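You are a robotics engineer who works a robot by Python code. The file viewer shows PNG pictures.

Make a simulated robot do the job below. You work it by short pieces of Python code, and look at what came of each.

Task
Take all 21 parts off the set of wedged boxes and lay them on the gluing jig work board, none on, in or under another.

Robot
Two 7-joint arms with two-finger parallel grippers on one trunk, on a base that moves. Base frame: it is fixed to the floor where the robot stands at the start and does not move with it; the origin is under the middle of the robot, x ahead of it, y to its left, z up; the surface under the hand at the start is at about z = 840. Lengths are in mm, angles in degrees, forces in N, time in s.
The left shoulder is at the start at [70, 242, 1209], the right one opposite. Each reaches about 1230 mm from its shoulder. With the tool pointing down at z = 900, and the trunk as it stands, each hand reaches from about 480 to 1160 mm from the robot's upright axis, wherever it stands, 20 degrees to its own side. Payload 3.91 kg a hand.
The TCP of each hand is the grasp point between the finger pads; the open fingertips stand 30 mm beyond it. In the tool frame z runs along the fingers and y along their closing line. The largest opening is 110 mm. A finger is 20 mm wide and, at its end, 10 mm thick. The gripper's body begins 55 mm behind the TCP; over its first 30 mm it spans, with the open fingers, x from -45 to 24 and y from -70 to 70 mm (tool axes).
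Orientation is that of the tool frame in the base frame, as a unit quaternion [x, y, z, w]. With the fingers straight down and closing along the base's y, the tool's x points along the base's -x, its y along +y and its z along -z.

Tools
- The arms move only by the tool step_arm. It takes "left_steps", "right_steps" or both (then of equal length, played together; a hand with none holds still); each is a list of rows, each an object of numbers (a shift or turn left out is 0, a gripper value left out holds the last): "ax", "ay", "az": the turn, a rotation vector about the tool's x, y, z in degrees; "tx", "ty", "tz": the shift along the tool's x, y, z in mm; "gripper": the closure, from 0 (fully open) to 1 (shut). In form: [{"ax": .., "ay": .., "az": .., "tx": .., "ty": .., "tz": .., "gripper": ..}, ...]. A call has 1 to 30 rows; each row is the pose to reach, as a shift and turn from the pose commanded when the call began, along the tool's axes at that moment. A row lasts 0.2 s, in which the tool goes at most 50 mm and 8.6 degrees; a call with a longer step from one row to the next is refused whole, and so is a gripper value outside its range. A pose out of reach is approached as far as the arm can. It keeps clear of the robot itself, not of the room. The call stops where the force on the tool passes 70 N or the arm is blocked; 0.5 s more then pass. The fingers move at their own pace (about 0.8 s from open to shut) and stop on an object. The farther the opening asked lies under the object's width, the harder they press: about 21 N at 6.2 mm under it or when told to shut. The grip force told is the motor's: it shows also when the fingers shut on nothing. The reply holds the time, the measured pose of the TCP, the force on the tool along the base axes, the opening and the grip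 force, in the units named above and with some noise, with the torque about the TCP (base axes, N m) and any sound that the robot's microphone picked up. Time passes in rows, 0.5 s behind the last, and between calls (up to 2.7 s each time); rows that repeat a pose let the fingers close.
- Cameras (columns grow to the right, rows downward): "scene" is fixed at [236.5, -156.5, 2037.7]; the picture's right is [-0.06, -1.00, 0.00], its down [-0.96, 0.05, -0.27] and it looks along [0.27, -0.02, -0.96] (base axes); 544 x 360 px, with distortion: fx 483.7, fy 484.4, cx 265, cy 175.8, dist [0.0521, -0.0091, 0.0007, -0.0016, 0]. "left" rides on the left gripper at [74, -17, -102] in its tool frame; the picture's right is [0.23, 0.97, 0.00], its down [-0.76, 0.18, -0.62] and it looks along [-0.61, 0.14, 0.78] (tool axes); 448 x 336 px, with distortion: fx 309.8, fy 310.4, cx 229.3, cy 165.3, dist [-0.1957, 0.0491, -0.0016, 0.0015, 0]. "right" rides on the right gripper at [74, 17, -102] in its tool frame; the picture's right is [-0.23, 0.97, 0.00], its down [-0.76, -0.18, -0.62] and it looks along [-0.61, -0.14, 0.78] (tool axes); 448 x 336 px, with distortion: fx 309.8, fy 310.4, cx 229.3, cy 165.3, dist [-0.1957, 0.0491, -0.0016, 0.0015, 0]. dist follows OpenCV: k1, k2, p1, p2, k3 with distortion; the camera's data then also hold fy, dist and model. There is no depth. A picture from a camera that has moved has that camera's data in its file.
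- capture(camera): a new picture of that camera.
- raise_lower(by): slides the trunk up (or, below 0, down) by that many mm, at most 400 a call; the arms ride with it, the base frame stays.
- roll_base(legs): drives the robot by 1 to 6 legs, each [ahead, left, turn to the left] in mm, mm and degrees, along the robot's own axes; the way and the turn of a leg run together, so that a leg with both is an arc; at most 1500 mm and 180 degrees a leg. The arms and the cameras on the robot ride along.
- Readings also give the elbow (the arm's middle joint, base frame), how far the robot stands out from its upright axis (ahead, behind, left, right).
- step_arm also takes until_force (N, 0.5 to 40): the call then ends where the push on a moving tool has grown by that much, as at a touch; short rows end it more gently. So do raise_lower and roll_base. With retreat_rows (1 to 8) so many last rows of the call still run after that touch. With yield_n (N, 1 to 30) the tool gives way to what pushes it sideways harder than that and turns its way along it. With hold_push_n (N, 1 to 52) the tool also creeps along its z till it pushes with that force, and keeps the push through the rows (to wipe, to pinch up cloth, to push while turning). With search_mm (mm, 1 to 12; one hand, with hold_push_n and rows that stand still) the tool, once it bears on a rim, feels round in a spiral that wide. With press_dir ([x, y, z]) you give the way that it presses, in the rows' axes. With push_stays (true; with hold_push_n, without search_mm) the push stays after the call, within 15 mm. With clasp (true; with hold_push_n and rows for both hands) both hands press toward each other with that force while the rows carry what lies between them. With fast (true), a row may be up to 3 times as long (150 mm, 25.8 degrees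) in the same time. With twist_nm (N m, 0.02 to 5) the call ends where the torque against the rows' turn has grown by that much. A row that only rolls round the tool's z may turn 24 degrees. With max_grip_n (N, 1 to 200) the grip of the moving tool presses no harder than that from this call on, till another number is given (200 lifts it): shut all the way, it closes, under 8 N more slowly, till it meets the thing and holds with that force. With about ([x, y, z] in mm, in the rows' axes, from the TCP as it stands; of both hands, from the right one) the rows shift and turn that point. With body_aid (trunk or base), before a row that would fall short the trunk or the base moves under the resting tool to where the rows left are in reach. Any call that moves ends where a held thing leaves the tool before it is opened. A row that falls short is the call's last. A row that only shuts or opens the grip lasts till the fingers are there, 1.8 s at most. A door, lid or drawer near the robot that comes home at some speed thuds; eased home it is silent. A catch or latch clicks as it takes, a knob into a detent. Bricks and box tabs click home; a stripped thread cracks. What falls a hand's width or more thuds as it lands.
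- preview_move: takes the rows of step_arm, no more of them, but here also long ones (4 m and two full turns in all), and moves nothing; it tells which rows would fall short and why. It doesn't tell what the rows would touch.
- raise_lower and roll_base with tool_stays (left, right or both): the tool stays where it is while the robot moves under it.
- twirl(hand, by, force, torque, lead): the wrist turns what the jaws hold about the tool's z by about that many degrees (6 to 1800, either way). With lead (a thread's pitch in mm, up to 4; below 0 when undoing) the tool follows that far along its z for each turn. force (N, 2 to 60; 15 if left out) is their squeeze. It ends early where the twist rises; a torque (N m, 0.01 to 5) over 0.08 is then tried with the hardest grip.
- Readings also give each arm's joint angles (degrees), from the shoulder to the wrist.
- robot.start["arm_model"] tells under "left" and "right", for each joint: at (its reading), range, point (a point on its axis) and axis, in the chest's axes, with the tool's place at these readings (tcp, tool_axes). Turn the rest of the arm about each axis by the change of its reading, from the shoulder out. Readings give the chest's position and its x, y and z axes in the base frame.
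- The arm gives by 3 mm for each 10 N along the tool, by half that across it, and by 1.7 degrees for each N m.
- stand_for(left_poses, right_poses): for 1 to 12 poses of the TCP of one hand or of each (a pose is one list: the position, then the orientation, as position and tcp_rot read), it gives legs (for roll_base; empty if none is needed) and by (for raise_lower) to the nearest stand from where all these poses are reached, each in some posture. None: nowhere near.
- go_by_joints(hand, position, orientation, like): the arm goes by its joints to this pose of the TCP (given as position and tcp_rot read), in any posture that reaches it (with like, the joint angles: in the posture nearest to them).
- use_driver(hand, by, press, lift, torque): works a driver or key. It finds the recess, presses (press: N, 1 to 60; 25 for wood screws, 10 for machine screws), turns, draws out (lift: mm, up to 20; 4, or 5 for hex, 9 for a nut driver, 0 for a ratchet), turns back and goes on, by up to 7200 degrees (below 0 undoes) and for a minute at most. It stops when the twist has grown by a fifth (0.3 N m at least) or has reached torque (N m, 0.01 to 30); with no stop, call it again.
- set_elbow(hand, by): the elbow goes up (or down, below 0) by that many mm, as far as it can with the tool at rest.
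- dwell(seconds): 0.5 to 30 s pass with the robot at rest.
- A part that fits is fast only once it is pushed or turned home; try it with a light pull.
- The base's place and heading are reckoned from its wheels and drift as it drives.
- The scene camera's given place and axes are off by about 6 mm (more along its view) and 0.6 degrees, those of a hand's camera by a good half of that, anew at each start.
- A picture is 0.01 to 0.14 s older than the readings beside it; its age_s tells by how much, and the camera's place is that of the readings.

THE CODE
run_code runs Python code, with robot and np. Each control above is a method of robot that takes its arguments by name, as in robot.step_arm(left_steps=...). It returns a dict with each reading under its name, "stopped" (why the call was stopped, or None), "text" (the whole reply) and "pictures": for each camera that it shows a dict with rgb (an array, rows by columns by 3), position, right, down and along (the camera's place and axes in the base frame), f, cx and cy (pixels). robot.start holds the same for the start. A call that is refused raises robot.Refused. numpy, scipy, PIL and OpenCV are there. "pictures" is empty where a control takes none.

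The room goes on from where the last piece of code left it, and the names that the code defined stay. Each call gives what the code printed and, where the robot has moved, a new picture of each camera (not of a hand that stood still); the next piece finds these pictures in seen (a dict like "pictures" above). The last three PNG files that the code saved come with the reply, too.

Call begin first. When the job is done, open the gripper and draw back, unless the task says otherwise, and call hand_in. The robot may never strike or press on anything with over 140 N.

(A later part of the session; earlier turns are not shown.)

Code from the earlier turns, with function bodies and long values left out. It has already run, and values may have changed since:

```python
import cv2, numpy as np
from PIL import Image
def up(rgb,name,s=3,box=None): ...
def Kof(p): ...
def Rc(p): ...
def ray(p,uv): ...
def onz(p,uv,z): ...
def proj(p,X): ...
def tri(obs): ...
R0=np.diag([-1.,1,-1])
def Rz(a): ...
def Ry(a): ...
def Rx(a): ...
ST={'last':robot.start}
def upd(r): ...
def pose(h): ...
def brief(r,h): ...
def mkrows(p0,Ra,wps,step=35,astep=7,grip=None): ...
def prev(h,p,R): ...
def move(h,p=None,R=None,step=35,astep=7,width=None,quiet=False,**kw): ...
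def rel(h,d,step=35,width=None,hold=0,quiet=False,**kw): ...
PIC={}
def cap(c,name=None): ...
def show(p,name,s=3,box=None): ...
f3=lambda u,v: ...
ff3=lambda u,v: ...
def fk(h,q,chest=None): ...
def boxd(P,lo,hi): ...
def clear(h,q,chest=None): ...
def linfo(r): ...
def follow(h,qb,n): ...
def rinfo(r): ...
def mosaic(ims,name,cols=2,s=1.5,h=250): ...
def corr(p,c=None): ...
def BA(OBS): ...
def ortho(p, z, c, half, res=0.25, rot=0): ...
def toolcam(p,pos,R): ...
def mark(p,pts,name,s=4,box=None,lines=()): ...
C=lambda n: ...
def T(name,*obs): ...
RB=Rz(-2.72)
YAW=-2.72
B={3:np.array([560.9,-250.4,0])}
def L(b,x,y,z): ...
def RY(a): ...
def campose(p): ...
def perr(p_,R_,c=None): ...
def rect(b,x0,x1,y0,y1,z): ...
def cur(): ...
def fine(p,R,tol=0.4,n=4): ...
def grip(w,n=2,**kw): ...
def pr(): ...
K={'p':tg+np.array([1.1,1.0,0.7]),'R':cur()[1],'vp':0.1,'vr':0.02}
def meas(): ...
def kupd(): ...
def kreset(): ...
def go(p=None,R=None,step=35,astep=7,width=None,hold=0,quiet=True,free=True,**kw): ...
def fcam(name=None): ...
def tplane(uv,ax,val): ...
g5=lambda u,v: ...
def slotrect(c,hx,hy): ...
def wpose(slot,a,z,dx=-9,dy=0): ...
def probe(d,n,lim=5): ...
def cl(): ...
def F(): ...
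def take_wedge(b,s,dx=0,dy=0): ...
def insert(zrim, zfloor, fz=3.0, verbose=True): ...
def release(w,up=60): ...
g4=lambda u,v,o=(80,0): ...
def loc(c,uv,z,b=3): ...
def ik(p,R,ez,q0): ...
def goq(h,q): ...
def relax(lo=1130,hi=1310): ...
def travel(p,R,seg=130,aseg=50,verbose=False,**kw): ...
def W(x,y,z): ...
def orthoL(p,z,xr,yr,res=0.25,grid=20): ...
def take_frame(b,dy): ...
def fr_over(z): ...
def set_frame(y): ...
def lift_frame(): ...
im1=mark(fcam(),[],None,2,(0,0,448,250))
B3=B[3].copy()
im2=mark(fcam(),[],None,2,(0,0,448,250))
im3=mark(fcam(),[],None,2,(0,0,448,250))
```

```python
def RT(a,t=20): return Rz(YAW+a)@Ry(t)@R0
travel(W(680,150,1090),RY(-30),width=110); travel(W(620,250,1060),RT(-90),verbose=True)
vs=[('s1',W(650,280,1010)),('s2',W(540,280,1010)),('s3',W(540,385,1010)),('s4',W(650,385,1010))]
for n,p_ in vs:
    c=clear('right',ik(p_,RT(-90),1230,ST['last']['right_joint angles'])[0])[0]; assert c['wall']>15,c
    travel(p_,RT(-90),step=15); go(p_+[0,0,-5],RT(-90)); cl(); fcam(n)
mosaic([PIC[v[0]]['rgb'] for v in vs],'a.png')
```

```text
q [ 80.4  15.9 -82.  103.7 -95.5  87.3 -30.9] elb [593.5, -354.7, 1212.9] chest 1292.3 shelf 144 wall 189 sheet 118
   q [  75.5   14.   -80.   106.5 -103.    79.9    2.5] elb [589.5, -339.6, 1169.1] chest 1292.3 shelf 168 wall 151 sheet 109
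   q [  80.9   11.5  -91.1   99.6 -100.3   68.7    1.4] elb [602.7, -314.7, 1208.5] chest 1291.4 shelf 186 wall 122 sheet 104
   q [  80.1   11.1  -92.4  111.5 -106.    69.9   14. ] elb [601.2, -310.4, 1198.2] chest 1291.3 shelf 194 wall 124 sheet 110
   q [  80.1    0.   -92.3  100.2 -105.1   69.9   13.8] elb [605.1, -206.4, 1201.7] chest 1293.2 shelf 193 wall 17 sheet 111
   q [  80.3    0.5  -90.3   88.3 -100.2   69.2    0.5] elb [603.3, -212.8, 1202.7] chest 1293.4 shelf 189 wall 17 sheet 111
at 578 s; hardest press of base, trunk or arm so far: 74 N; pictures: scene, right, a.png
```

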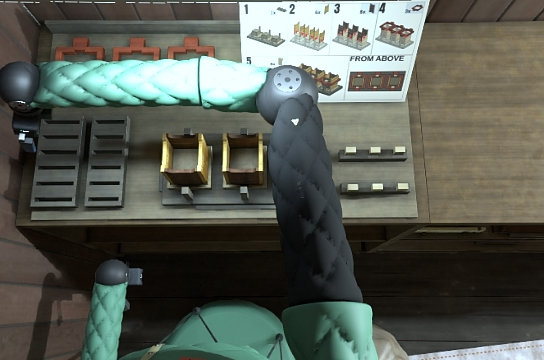

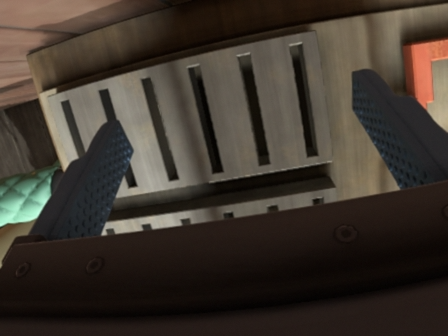

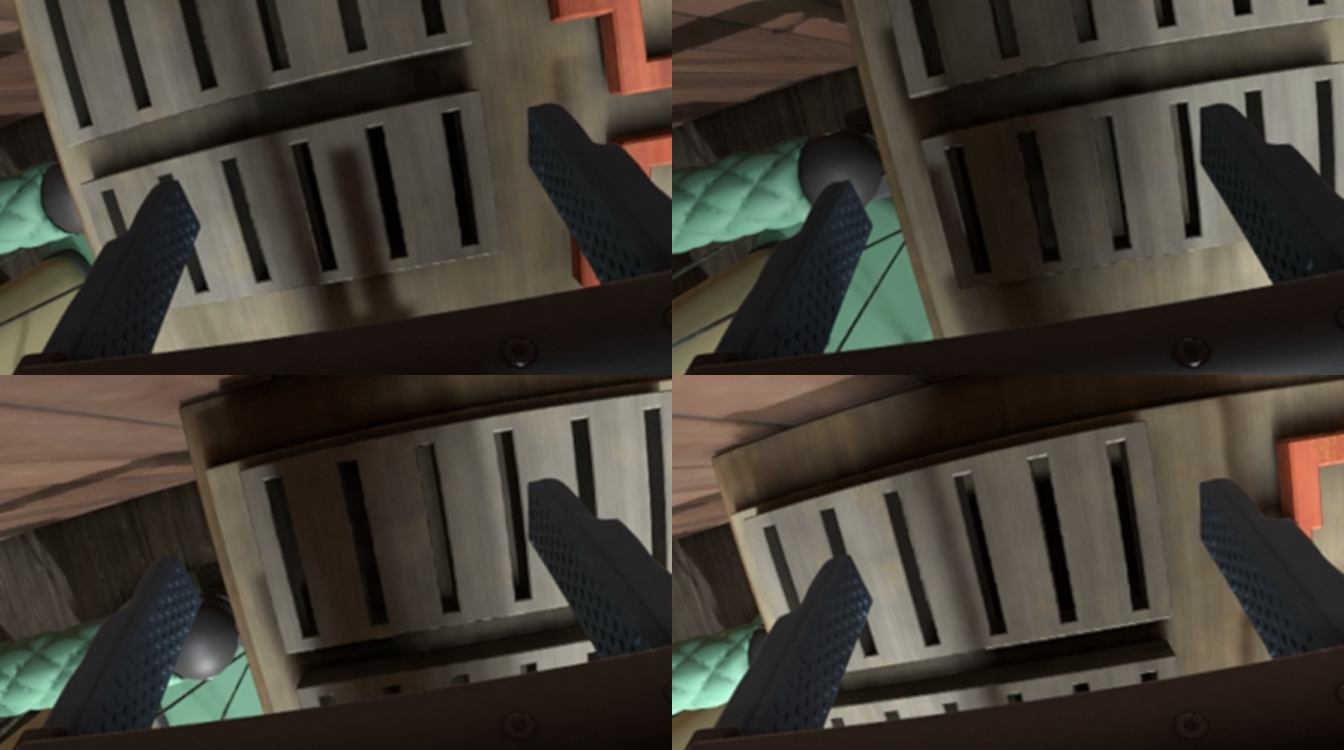

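```python
travel(W(620,250,1100),RT(-90))
SX=[494.5+39.5*i for i in range(6)]
def srect(x,y,hl,z,hw=4.5):
    P=[W(x-hw,y-hl,z),W(x+hw,y-hl,z),W(x+hw,y+hl,z),W(x-hw,y+hl,z)]; return [(P[i],P[(i+1)%4]) for i in range(4)]
def ov(n,z,res=0.3):
    im=orthoL(C(n),z,(480,710),(205,430),res)
    for x in SX:
        for y,hl in ((258,36),(375.5,44.2)):
            cv2.rectangle(im,(int(round((430-y-hl)/res)),int(round((710-x-4.5)/res))),(int(round((430-y+hl)/res)),int(round((710-x+4.5)/res))),(0,255,255),1)
    return im
Image.fromarray(np.vstack([np.hstack([ov('s1',885),ov('s2',885)]),np.hstack([ov('s4',885),ov('s3',885)])])).save('a.png')
```

```text
at 580 s; hardest press of base, trunk or arm so far: 74 N; pictures: scene, right, a.png
```

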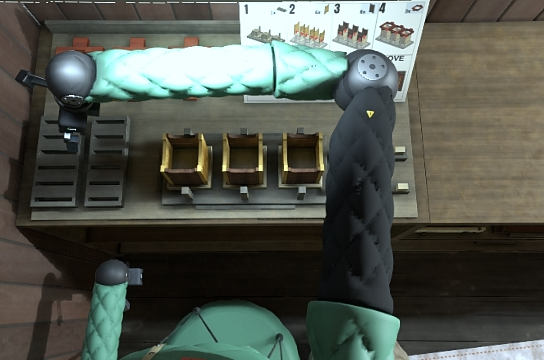

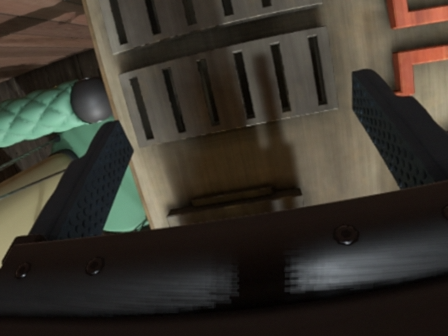

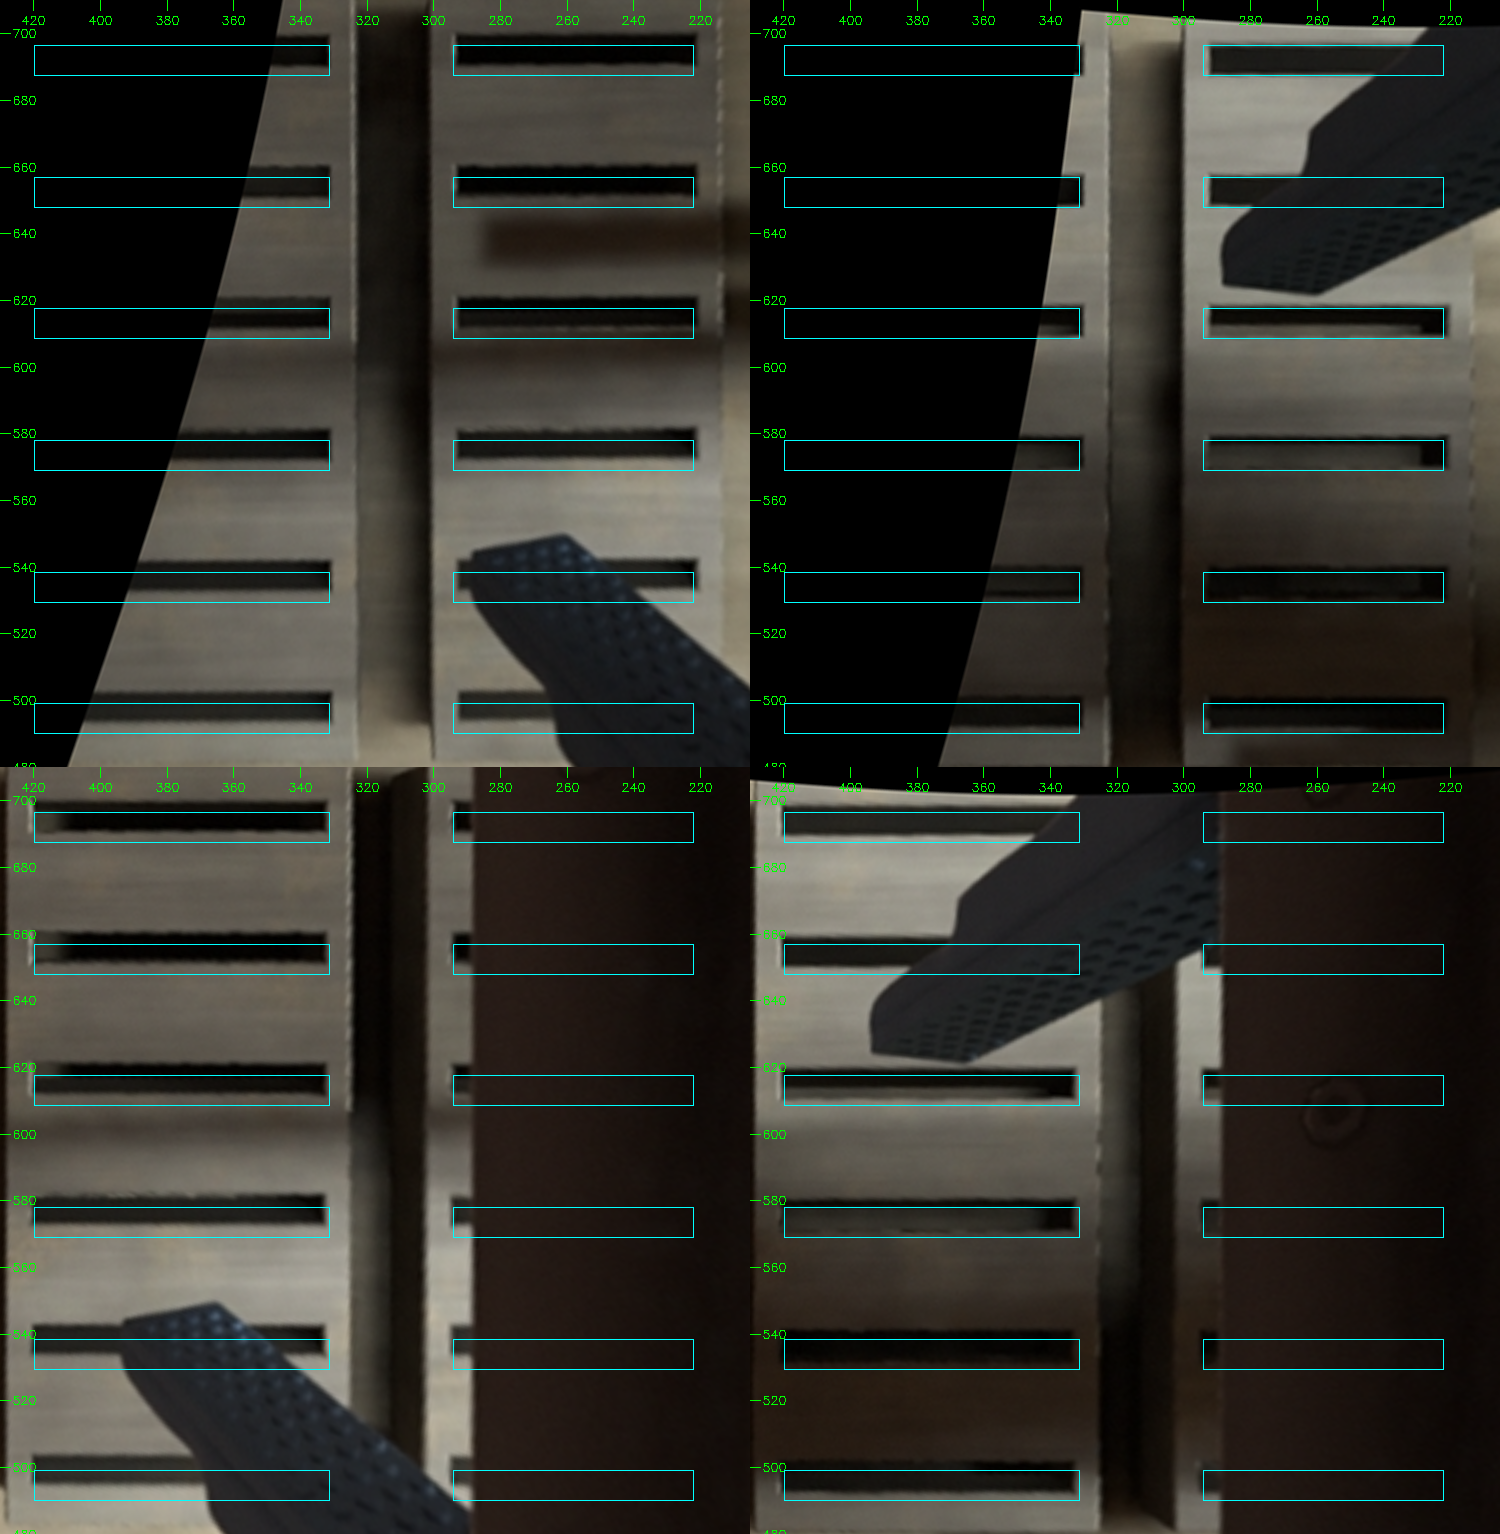

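```python
SX=[496.5+39.45*i for i in range(6)]; YD=257.5; YY=376
travel(L(1,-39.5,-5,1100),RT(-90),width=26)
go(L(1,-39.5,-5,1075),RT(-90),step=10); go(L(1,-39.5,-5,1055),RT(-90),step=10); cl()
def boxlines(b,z=1019):
    return rect(b,-43.5,-35.5,-34.5,34.5,z)+rect(b,35.5,43.5,-34.5,34.5,z)+rect(b,-43.5,43.5,-43,-35,z)+rect(b,-43.5,43.5,35,43,z)
mark(fcam('d1'),[],'b.png',4,(100,0,448,230),boxlines(1)+rect(1,-43.5,-35.5,-22,22,1009));
```

```text
q [ 80.9  37.9 -87.8 131.  -99.7  72.2   5.6] elb [514.4, -547.0, 1224.3] chest 1292.4 shelf 185 wall 358 sheet 171
at 586 s; hardest press of base, trunk or arm so far: 74 N; pictures: scene, right, b.png
```

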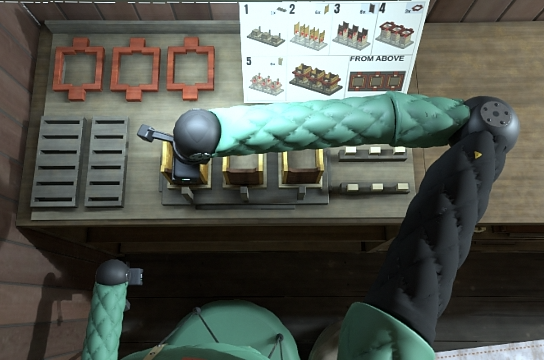

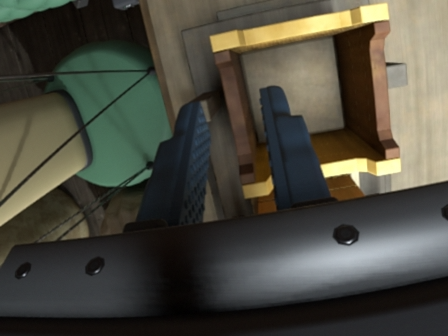

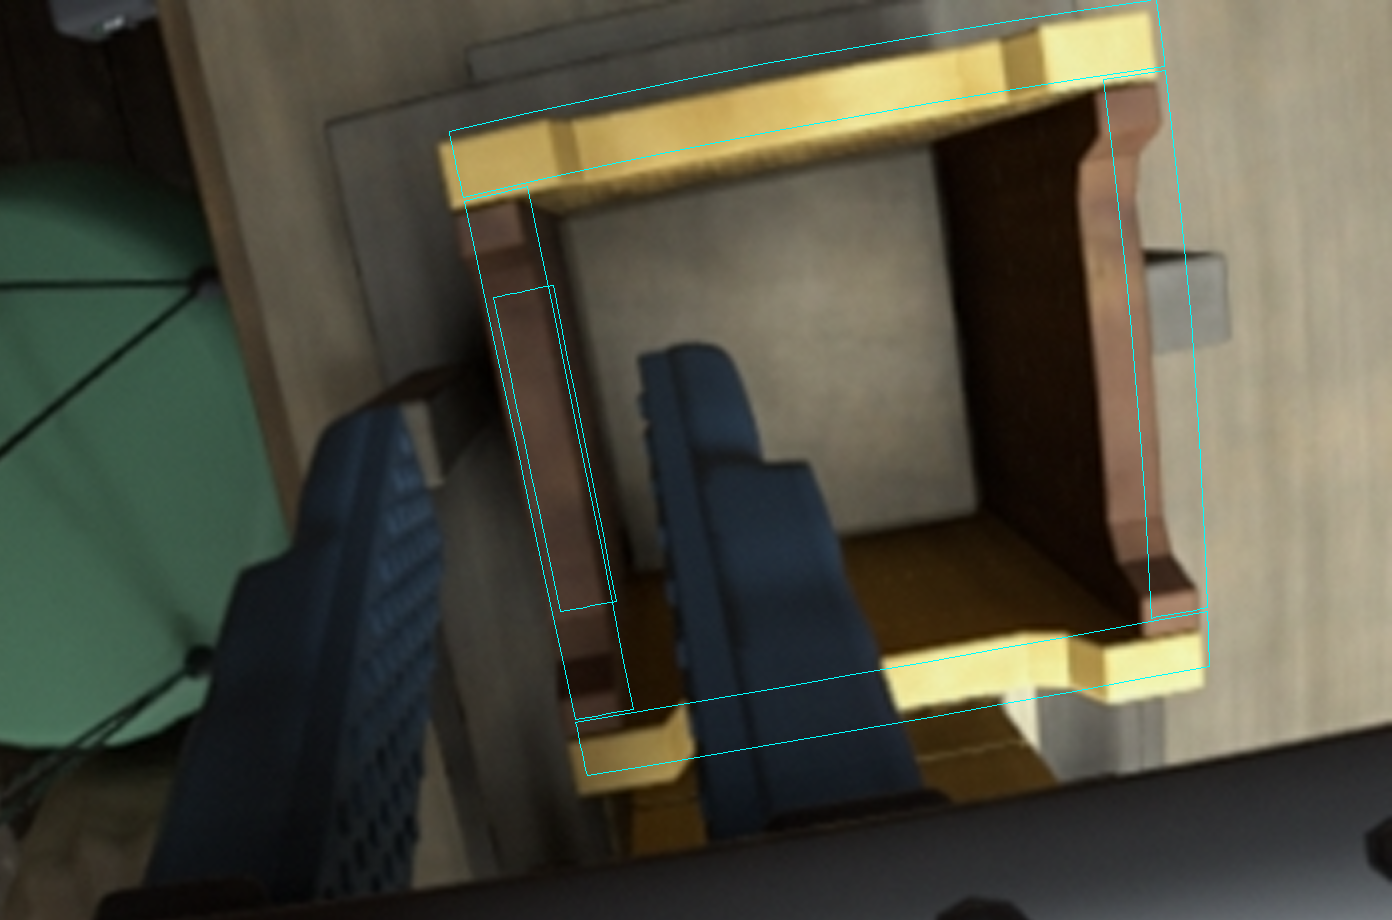

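```python
cc=C('d1')
for z in (1019,1021):
    Q=np.array([loc(cc,g4(*u,o=(100,0)),z,1) for u in [(440,146),(1150,12),(1203,685),(581,795)]]); print(Q,Q.mean(0))
Q=np.array([loc(cc,g4(*u,o=(100,0)),1019,1) for u in [(459,210),(518,200),(620,722),(567,732),(1100,88),(1158,80),(1199,628),(1144,637)]]); print(Q)
def settle(n=3,thr=1.2):
    for i in range(n):
        go(K['p'],hold=2,free=False); f=F()
        if np.linalg.norm(f[:2])<thr: break
        go(K['p']+np.clip([f[0]*0.2,f[1]*0.2,0],-1,1),hold=1,free=False)
    print('   settled F',F(),'T',ST['last']['right_ft_torque'])
```

```text
[[ -44.9   41.5 1019. ]
 [  42.5   41.6 1019. ]
 [  42.6  -45.6 1019. ]
 [ -44.8  -45.9 1019. ]] [  -1.2   -2.1 1019. ]
[[ -44.7   41.3 1021. ]
 [  41.7   41.4 1021. ]
 [  41.7  -44.7 1021. ]
 [ -44.6  -44.9 1021. ]] [  -1.5   -1.7 1021. ]
[[ -44.3   33.5 1019. ]
 [ -37.    33.1 1019. ]
 [ -37.5  -36.  1019. ]
 [ -44.9  -36.2 1019. ]
 [  35.    33.5 1019. ]
 [  42.5   33.5 1019. ]
 [  42.2  -37.2 1019. ]
 [  34.4  -37.1 1019. ]]
at 586 s; hardest press of base, trunk or arm so far: 74 N; pictures: none, as the robot has not moved
```

```python
def take_panel(b,x,y,a,off=5):
    # x,y: middle of the panel's top edge in box axes; the TCP is set 'off' mm back from it, away from the camera's side
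    R=RT(a); u=Rz(YAW+a)@np.array([-1.,0,0])
    P=lambda z:L(b,x,y,z)-u*off
    go(P(1050),R,step=8,width=26)
    r=go(P(1009),R,step=4,until_force=4)
    if r['stopped']: raise RuntimeError('touch on the way down')
    r=grip(0,3); assert 5<r['right_grip_width']<9.5
    settle()
    r=go(K['p']+[0,0,10],step=2.5,hold=2,until_force=6,free=False,quiet=False)
    if r['stopped']: raise RuntimeError('pull resisted')
take_panel(1,-40.9,-1.7,-90)
im1=mark(fcam(),[],None,3,(130,0,430,230))
r=go(K['p']+[0,0,50],step=5,hold=2,until_force=5,free=False,quiet=False)
im2=mark(fcam(),[],None,3,(130,0,430,230))
Image.fromarray(np.hstack([im1,im2])).save('a.png')
```

```text
right p [ 532.8   15.1 1010.1] F [0.1, 1.0, 1.1] T [0.05, -0.02, -0.01] w 7.1 g 20.7 elb [506.0, -548.2, 1199.1] stop None
   settled F [0.1 0.4 0. ] T [0.03, 0.01, -0.01]
right p [ 533.    15.2 1018.3] F [-0.3, -0.5, -0.3] T [0.01, -0.03, 0.01] w 7.1 g 20.9 elb [506.3, -551.4, 1203.4] stop None
right p [ 532.8   16.  1070.8] F [-0.1, -0.4, 0.1] T [-0.01, -0.02, -0.01] w 7.1 g 21.4 elb [514.8, -551.0, 1231.4] stop None
at 596 s; hardest press of base, trunk or arm so far: 74 N; pictures: scene, right, a.png
```

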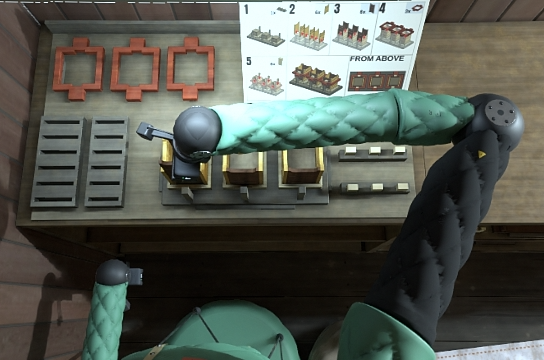

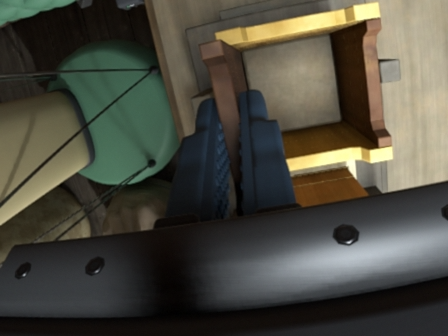

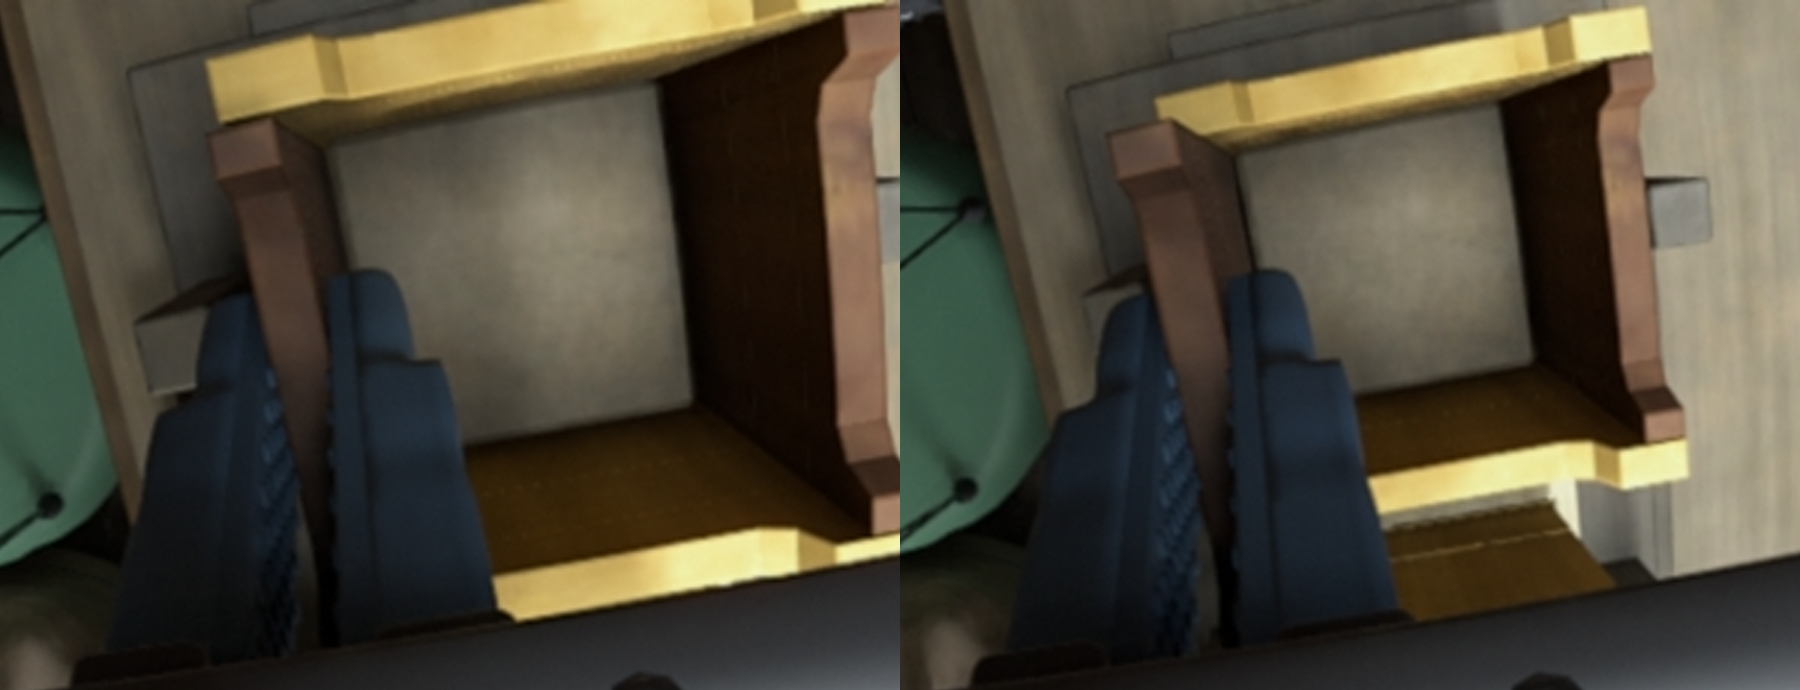

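```python
def lift_panel():
    p=K['p'].copy(); p[2]=1168
    r=go(p,step=6,hold=1,until_force=5,quiet=False); assert not r['stopped']; relax(); cl()
lift_panel()
def spose(i,yc,z,dx=0,dy=0,off=5): return W(SX[i]+dx,yc-off+dy,z)
travel(spose(0,YD,1168),RT(-90),step=18)
go(spose(0,YD,1080),step=15); relax(); c1=fcam('p0a')
go(spose(0,YD,1050),step=8); go(spose(0,YD,1035),step=5); cl(); c2=fcam('p0b')
Image.fromarray(np.hstack([mark(c,[],None,7,(190,25,290,145),srect(SX[0],YD,36,885)) for c in (c1,c2)])).save('a.png')
```

```text
right p [ 533.4   15.8 1168.3] F [0.7, -0.2, -0.1] T [-0.02, -0.03, -0.02] w 7.1 g 20.4 elb [519.3, -548.4, 1286.6] stop None
   q [ 88.4  37.7 -81.1 131.4 -88.2  76.8   6.4] elb [519.3, -548.4, 1286.6] chest 1294.7 shelf 97 wall 359 sheet 200
   q [  76.8   12.8  -87.5  118.6 -108.    76.7   18.2] elb [591.1, -327.8, 1177.3] chest 1296.6 shelf 214 wall 148 sheet 109
at 609 s; hardest press of base, trunk or arm so far: 74 N; pictures: scene, right, a.png
```

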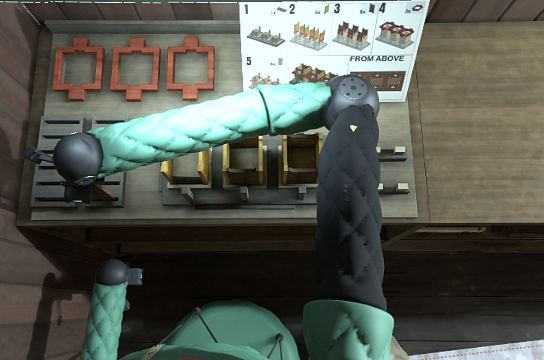

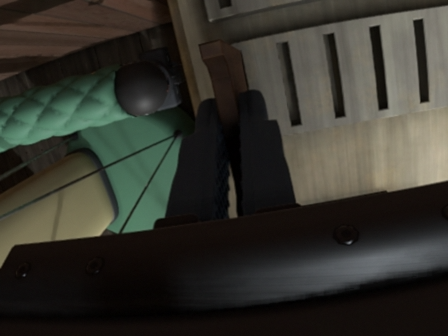

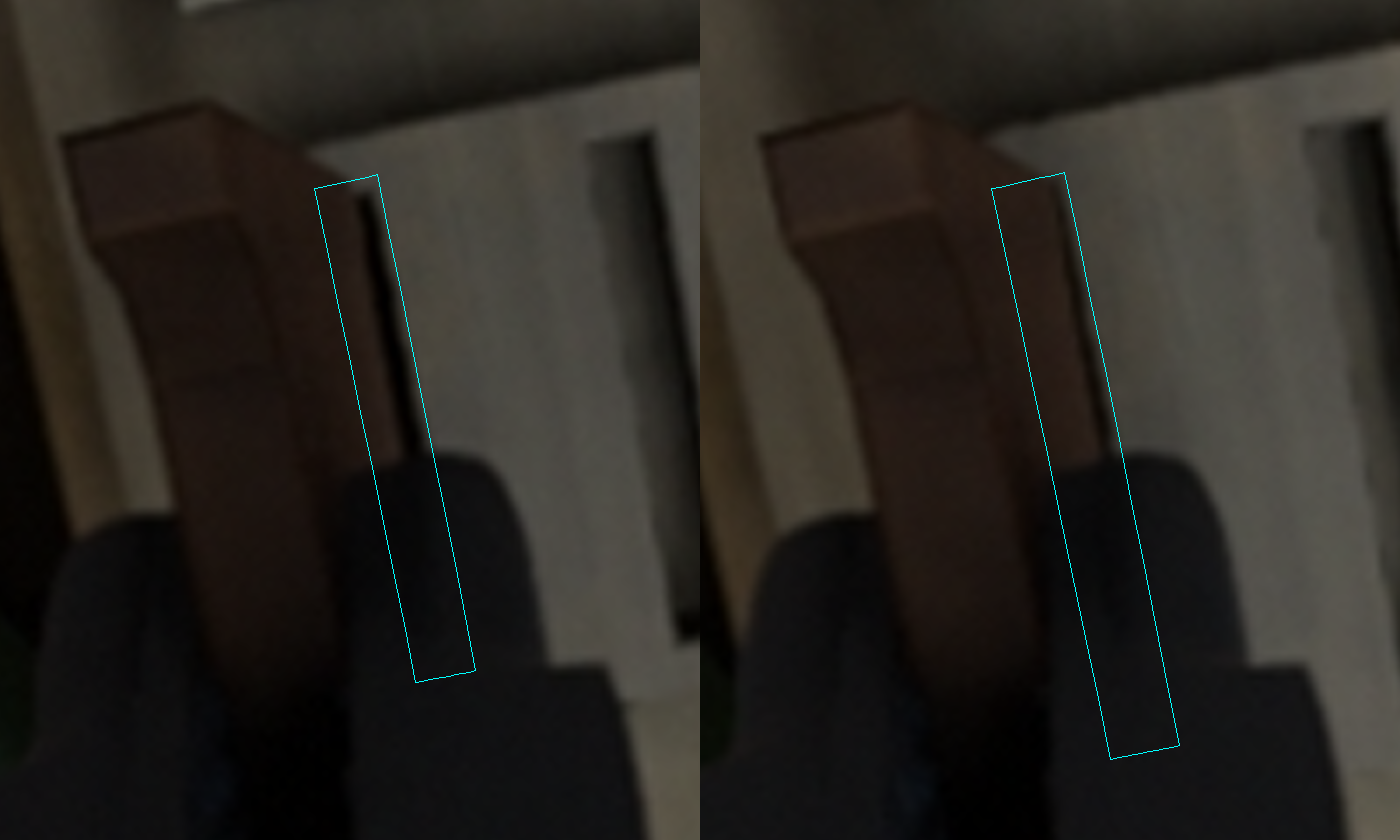

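```python
def bright(im,g=0.6): return (255*(np.clip(im/ max(60,np.percentile(im,99)),0,1))**g).astype(np.uint8)
def slotview(i,yc,hl,name=None):
    c=fcam(); res=0.1; xr=(SX[i]-15,SX[i]+55); yr=(yc-hl-8,yc+hl+8)
    im=bright(orthoL(c,885,xr,yr,res,grid=0))
    for x in (SX[i],SX[i]+39.45):
        for yy in (yc-hl,yc+hl):
            u=int(round((yr[1]-yy)/res))
            for xx in (x-4.5,x+4.5):
                v=int(round((xr[1]-xx)/res)); cv2.drawMarker(im,(u,v),(0,255,255),cv2.MARKER_CROSS,16,1)
    if name: Image.fromarray(im).save(name)
    return im
go(spose(0,YD,1024),step=4); slotview(0,YD,36,'a.png')
st=insert(1017,992); print(K['p']@RB)
slotview(0,YD,36,'b.png');
```

```text
z 1016.5 F [-0.2 -0.4 -2. ] T [-0.02, 0.0, -0.02]
    z 985.5 F [-0.2 -0.7  3.2] T [0.07, -0.03, 0.01]
    z 984.0 F [-0.9 -0.7  5.3] T [0.05, -0.01, 0.04]
   seated [508.1 228.5 984. ] [-0.9 -0.7  5.3]
[496.7 252.4 984. ]
at 623 s; hardest press of base, trunk or arm so far: 74 N; pictures: scene, right, a.png, b.png
```

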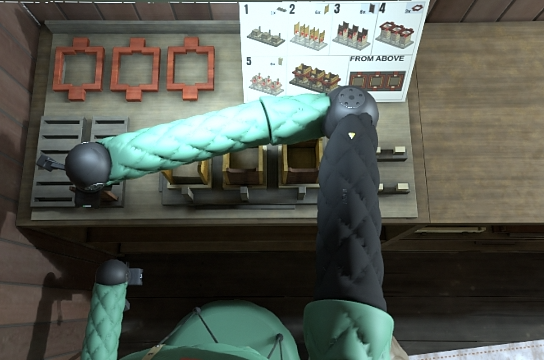

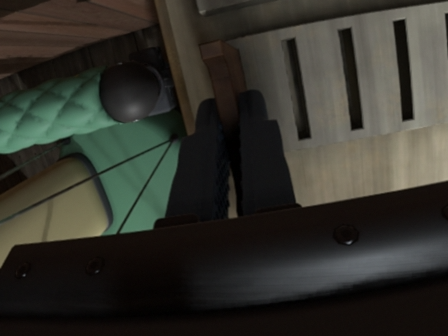

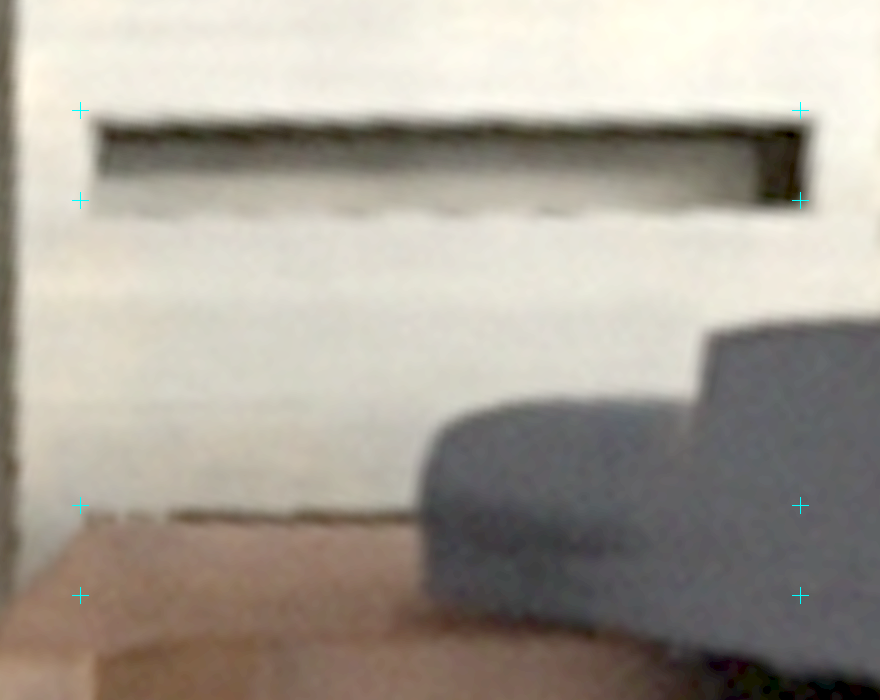

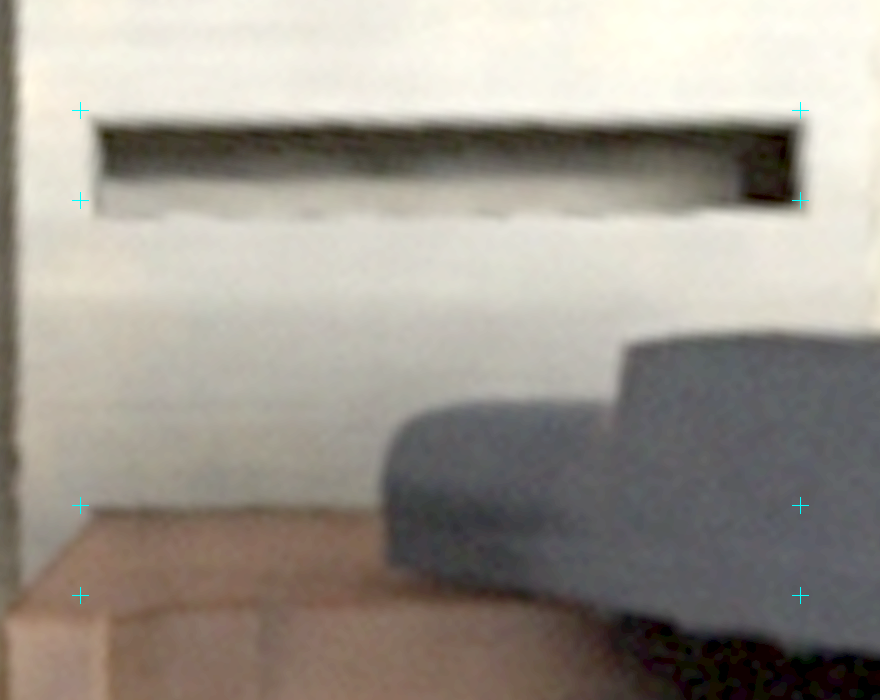

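```python
def release_panel():
    go(K['p']+[0,0,1.3],free=False,hold=1); grip(24,2)
    r=go(K['p']+[0,0,45],step=6,until_force=4)
    if r['stopped']: raise RuntimeError('touch while leaving')
    p=K['p'].copy(); p[2]=1095; go(p,step=20); relax()
def put_panel(i,yc,hl,off=5,dx=0,dy=0,zrim=1012,zfloor=986):
    travel(spose(i,yc,1168,dx,dy,off),RT(-90),step=18)
    go(spose(i,yc,1080,dx,dy,off),step=15); relax()
    for z,s in ((1050,8),(1035,5),(1020,4)):
        r=go(spose(i,yc,z,dx,dy,off),step=s,until_force=4); assert not r['stopped']
    im=slotview(i,yc,hl)
    st=insert(zrim,zfloor); print('   at',K['p']@RB-[SX[i],yc-off,0]); cl()
    return st,im
release_panel()
travel(L(1,38.4,-6.8,1095),RT(-90))
go(L(1,38.4,-6.8,1070),step=10)
take_panel(1,38.5,-1.8,-90); lift_panel()
st,im=put_panel(1,YD,36,dx=-0.3,dy=-0.3); Image.fromarray(im).save('a.png')
if st=='seated':
    release_panel()
    travel(L(2,-40,-6,1095),RT(-90)); go(L(2,-40,-6,1075),step=10); go(L(2,-40,-6,1055),step=10)
    mark(fcam('d2'),[],'b.png',4,(100,0,448,230),boxlines(2));
```

```text
right p [508.1 227.7 986.3] F [0.4, -0.2, -1.3] T [-0.01, 0.01, -0.01] w 24.2 g 0.0 elb [581.7, -330.4, 1146.4] stop None
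right p [ 612.3   13.2 1009. ] F [0.8, -0.6, -0.1] T [0.01, -0.02, 0.01] w 7.3 g 20.9 elb [504.4, -545.1, 1166.7] stop None
   settled F [0.5 0.4 0.6] T [0.0, -0.01, -0.02]
right p [ 611.9   13.6 1019.4] F [0.1, -0.9, -0.6] T [0.0, 0.01, 0.02] w 7.3 g 21.2 elb [505.8, -540.2, 1177.9] stop None
right p [ 612.5   11.6 1169.1] F [0.0, 0.4, -1.3] T [-0.02, -0.03, -0.01] w 7.3 g 21.1 elb [523.6, -536.9, 1254.1] stop None
   q [ 83.   36.5 -76.  122.3 -89.1  81.3  -2. ] elb [523.6, -536.9, 1254.1] chest 1298.7 shelf 62 wall 360 sheet 143
    z 986.5 F [0.2 0.3 2.4] T [-0.02, -0.02, 0.01]
    z 985.0 F [-0.1 -2.2  7. ] T [0.0, 0.03, -0.04]
   seated [546.8 226.4 985. ] [-0.1 -2.2  7. ]
   at [ -0.5  -0.4 985. ]
   q [  74.3   14.   -90.2  113.6 -110.2   72.8   12.7] elb [581.6, -337.3, 1159.2] chest 1301.8 shelf 231 wall 151 sheet 113
right p [547.8 225.1 987.5] F [-0.2, 0.1, 0.1] T [0.01, -0.01, 0.0] w 24.4 g 0.1 elb [581.6, -337.3, 1159.2] stop None
at 680 s; hardest press of base, trunk or arm so far: 74 N; pictures: scene, right, a.png, b.png
```

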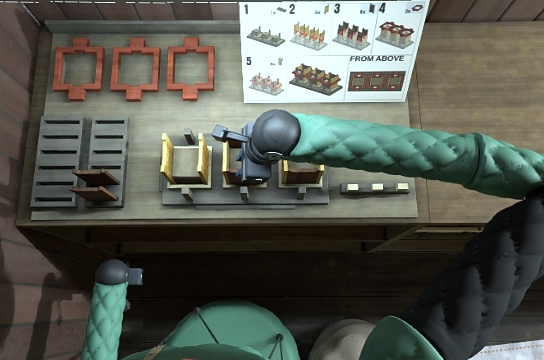

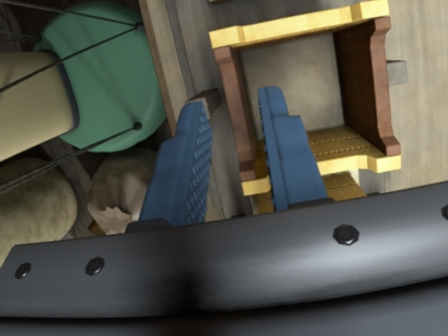

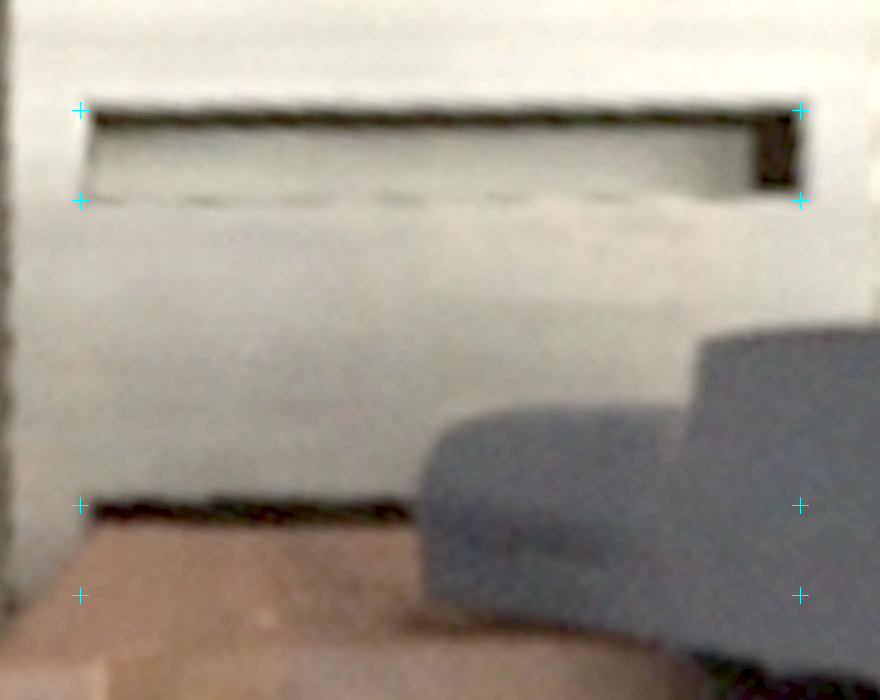

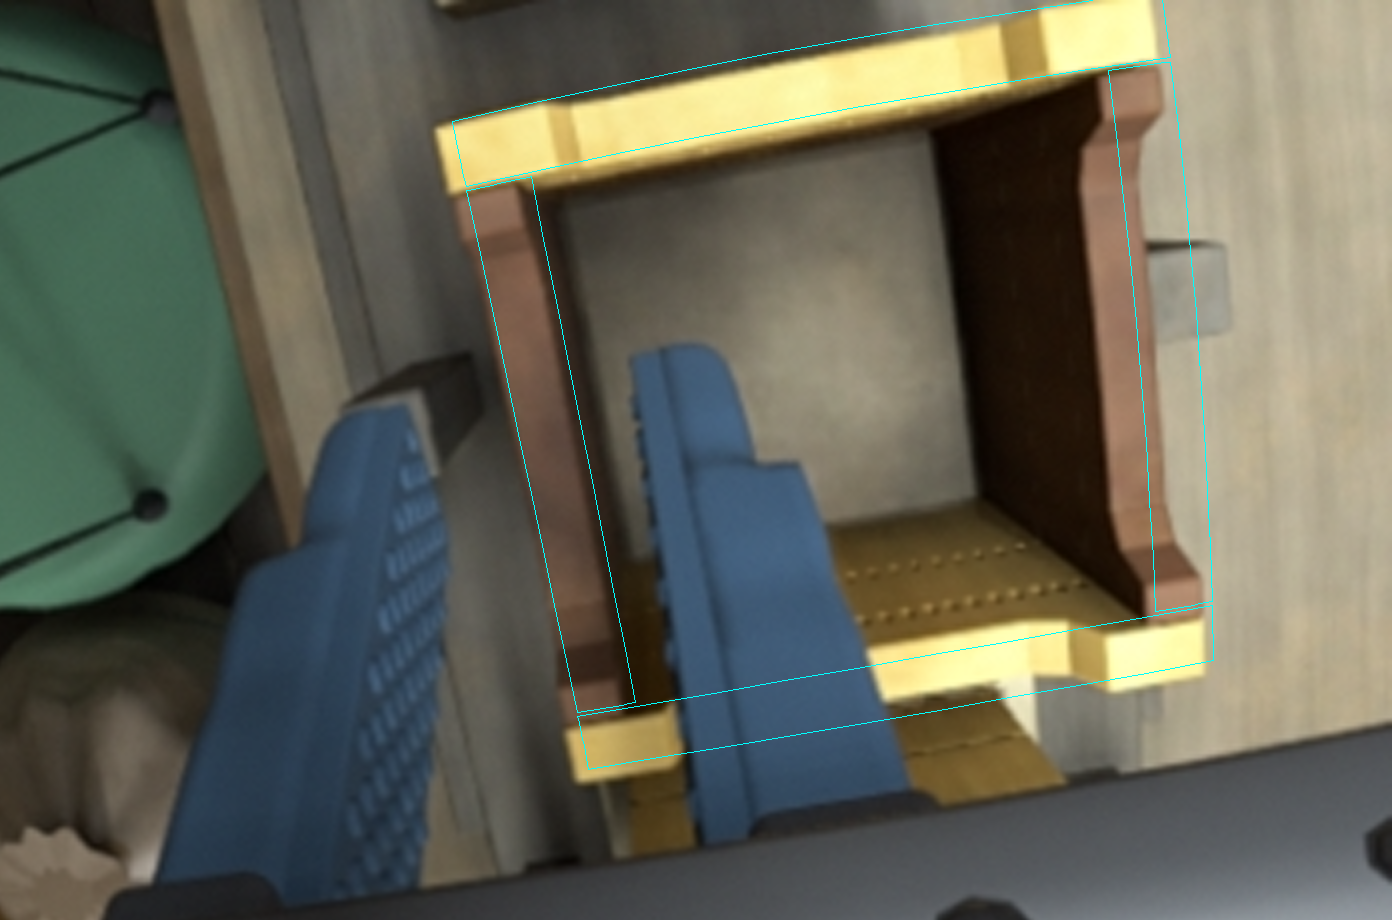

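```python
cc=C('d2')
Q=np.array([loc(cc,g4(*u,o=(100,0)),1019,2) for u in [(458,195),(517,184),(622,712),(565,722),(1100,72),(1158,66),(1201,615),(1146,622)]]); print(Q)
n_=Q[:4].mean(0); f_=Q[4:].mean(0); print(n_,f_)
take_panel(2,n_[0],n_[1],-90); lift_panel()
st,im=put_panel(2,YD,36,dx=0,dy=-0.3); ims=[im]
if st=='seated':
    release_panel()
    travel(L(2,f_[0],f_[1]-5,1095),RT(-90)); go(L(2,f_[0],f_[1]-5,1070),step=10)
    take_panel(2,f_[0],f_[1],-90); lift_panel()
    st,im=put_panel(3,YD,36,dx=0,dy=-0.3); ims.append(im)
if st=='seated':
    release_panel()
    travel(L(3,-40,-6,1095),RT(-90)); go(L(3,-40,-6,1075),step=10); go(L(3,-40,-6,1055),step=10); cl()
    mark(fcam('d3'),[],'b.png',4,(100,0,448,230),boxlines(3));
Image.fromarray(np.hstack(ims)).save('a.png')
```

```text
[[ -44.6   34.2 1019. ]
 [ -37.3   33.9 1019. ]
 [ -37.5  -35.6 1019. ]
 [ -45.3  -35.6 1019. ]
 [  34.5   34.5 1019. ]
 [  41.9   34.2 1019. ]
 [  41.9  -36.2 1019. ]
 [  34.1  -35.8 1019. ]]
[ -41.2   -0.8 1019. ] [  38.1   -0.8 1019. ]
right p [ 526.2 -119.2 1009.4] F [-0.5, 0.4, 0.0] T [0.01, -0.02, 0.0] w 7.3 g 21.0 elb [390.9, -666.4, 1196.7] stop None
   settled F [ 0.6  0.1 -0.1] T [0.03, -0.03, -0.02]
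right p [ 527.3 -118.8 1019.9] F [-0.6, -0.5, -0.5] T [-0.02, 0.02, 0.03] w 7.3 g 21.0 elb [389.0, -665.5, 1198.4] stop None
right p [ 527.2 -119.4 1169. ] F [0.4, 0.1, 0.1] T [0.01, 0.0, -0.02] w 7.3 g 20.6 elb [412.8, -662.6, 1270.9] stop None
   q [ 82.4  54.6 -75.3 136.7 -85.2  79.   -5.4] elb [412.8, -662.6, 1270.9] chest 1303.5 shelf 97 wall 494 sheet 162
    z 1011.5 F [ 0.2 -0.7  4.9] T [0.09, 0.0, -0.01]
   rim [ 586.5  224.3 1011.5] [ 0.2 -0.7  4.9]
   at [  -0.2   -0.6 1011.5]
   q [  77.4   14.5  -89.4  110.4 -105.4   71.8    8.4] elb [589.8, -347.0, 1188.4] chest 1302.4 shelf 204 wall 150 sheet 113
at 708 s; hardest press of base, trunk or arm so far: 74 N; pictures: scene, right, a.png
```

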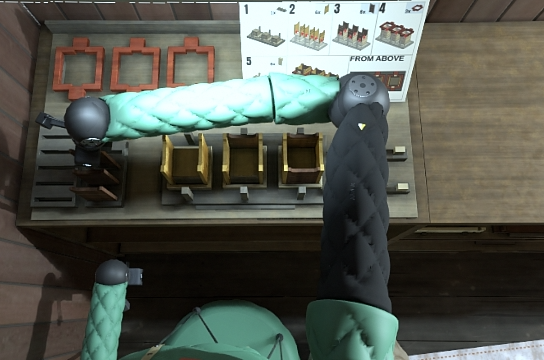

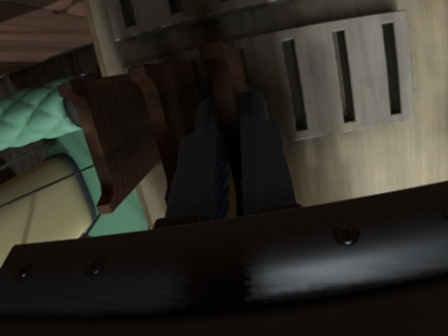

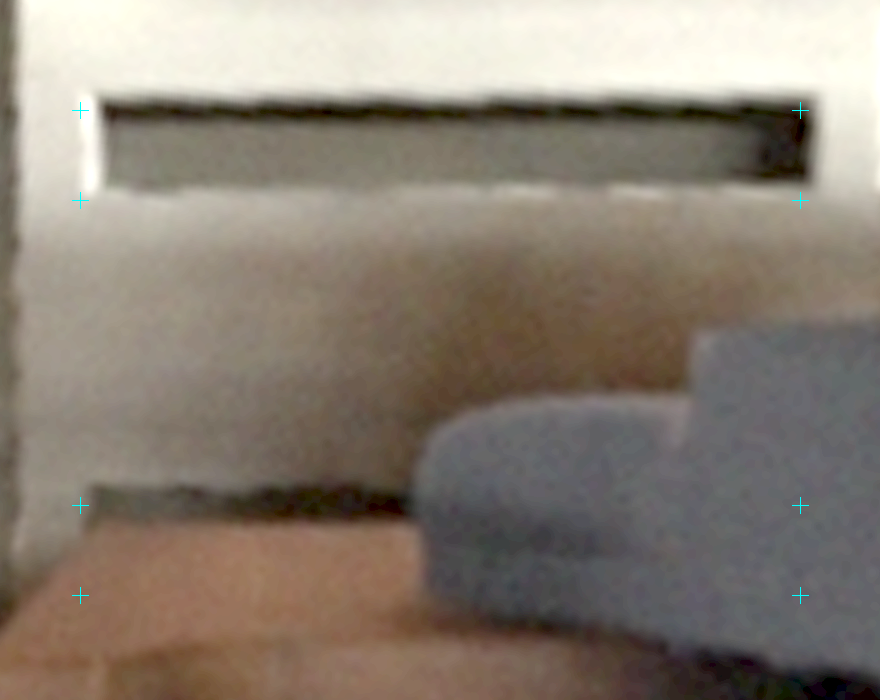

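```python
from scipy.ndimage import gaussian_filter1d
def slot_edge(im):
    g=im[430:570,130:370].astype(float).mean((1,2)); d=gaussian_filter1d(g,3,order=1)
    k=int(np.argmin(d)); return 430+k
def align(i,yc,hl):
    for k in range(3):
        im=slotview(i,yc,hl); e=slot_edge(im)
        pe=(SX[i]+55-((K['p']@RB)[0]+3.0))/0.1   # row at which the panel's edge shows
        gap=(pe-e)*0.1; print('   edge',e,'gap %.1f'%gap)
        if abs(gap-1.5)<0.6: break
        go(K['p']+W(np.clip(gap-1.5,-2.5,2.5),0,0),hold=1,free=False)
    return im
go(K['p']+[0,0,8.5],step=4,hold=1,free=False)
im=align(2,YD,36); Image.fromarray(im).save('a.png')
st=insert(1012,986); print('   at',K['p']@RB-[SX[2],YD-5,0])
```

```text
edge 503 gap 1.9
    z 1011.5 F [-0.7 -0.9  3.5] T [0.07, 0.06, -0.01]
    z 1010.0 F [ 0.5 -1.5  8.3] T [0.16, 0.02, 0.01]
   rim [ 586.5  224.3 1010. ] [ 0.5 -1.5  8.3]
   at [  -0.2   -0.6 1010. ]
at 713 s; hardest press of base, trunk or arm so far: 74 N; pictures: scene, a.png
```

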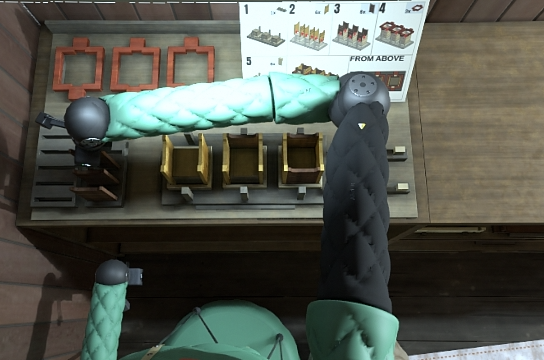

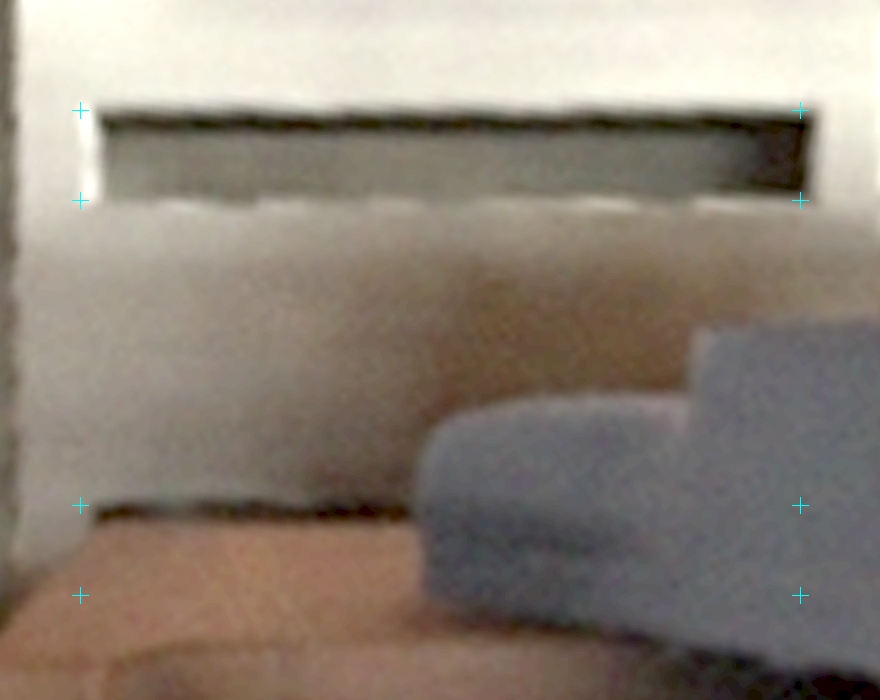

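```python
def approach(i,yc,hl,z=1015):
    p=K['p'].copy(); p[2]=z; r=go(p,step=2,hold=1,free=False,until_force=3); assert not r['stopped']
    for k in range(4):
        im=slotview(i,yc,hl); e=slot_edge(im)
        pe=(SX[i]+55-((K['p']@RB)[0]+3.0))/0.1; gap=(pe-e)*0.1; print('   edge',e,'gap %.1f'%gap)
        if abs(gap-1.4)<0.6 or k==3: break
        go(K['p']+W(np.clip(gap-1.4,-2,2),0,0),hold=1,free=False)
    return im
go(K['p']+W(0,-0.4,14),step=4,hold=1,free=False)
im=approach(2,YD,36); Image.fromarray(im).save('a.png')
st=insert(1012,986); print('   at',K['p']@RB-[SX[2],YD-5,0])
```

```text
edge 502 gap 2.0
    z 985.5 F [-0.4 -0.5  4.3] T [0.04, -0.05, 0.02]
   seated [586.5 223.9 985.5] [-0.4 -0.5  4.3]
   at [ -0.2  -1.  985.5]
at 725 s; hardest press of base, trunk or arm so far: 74 N; pictures: scene, right, a.png
```

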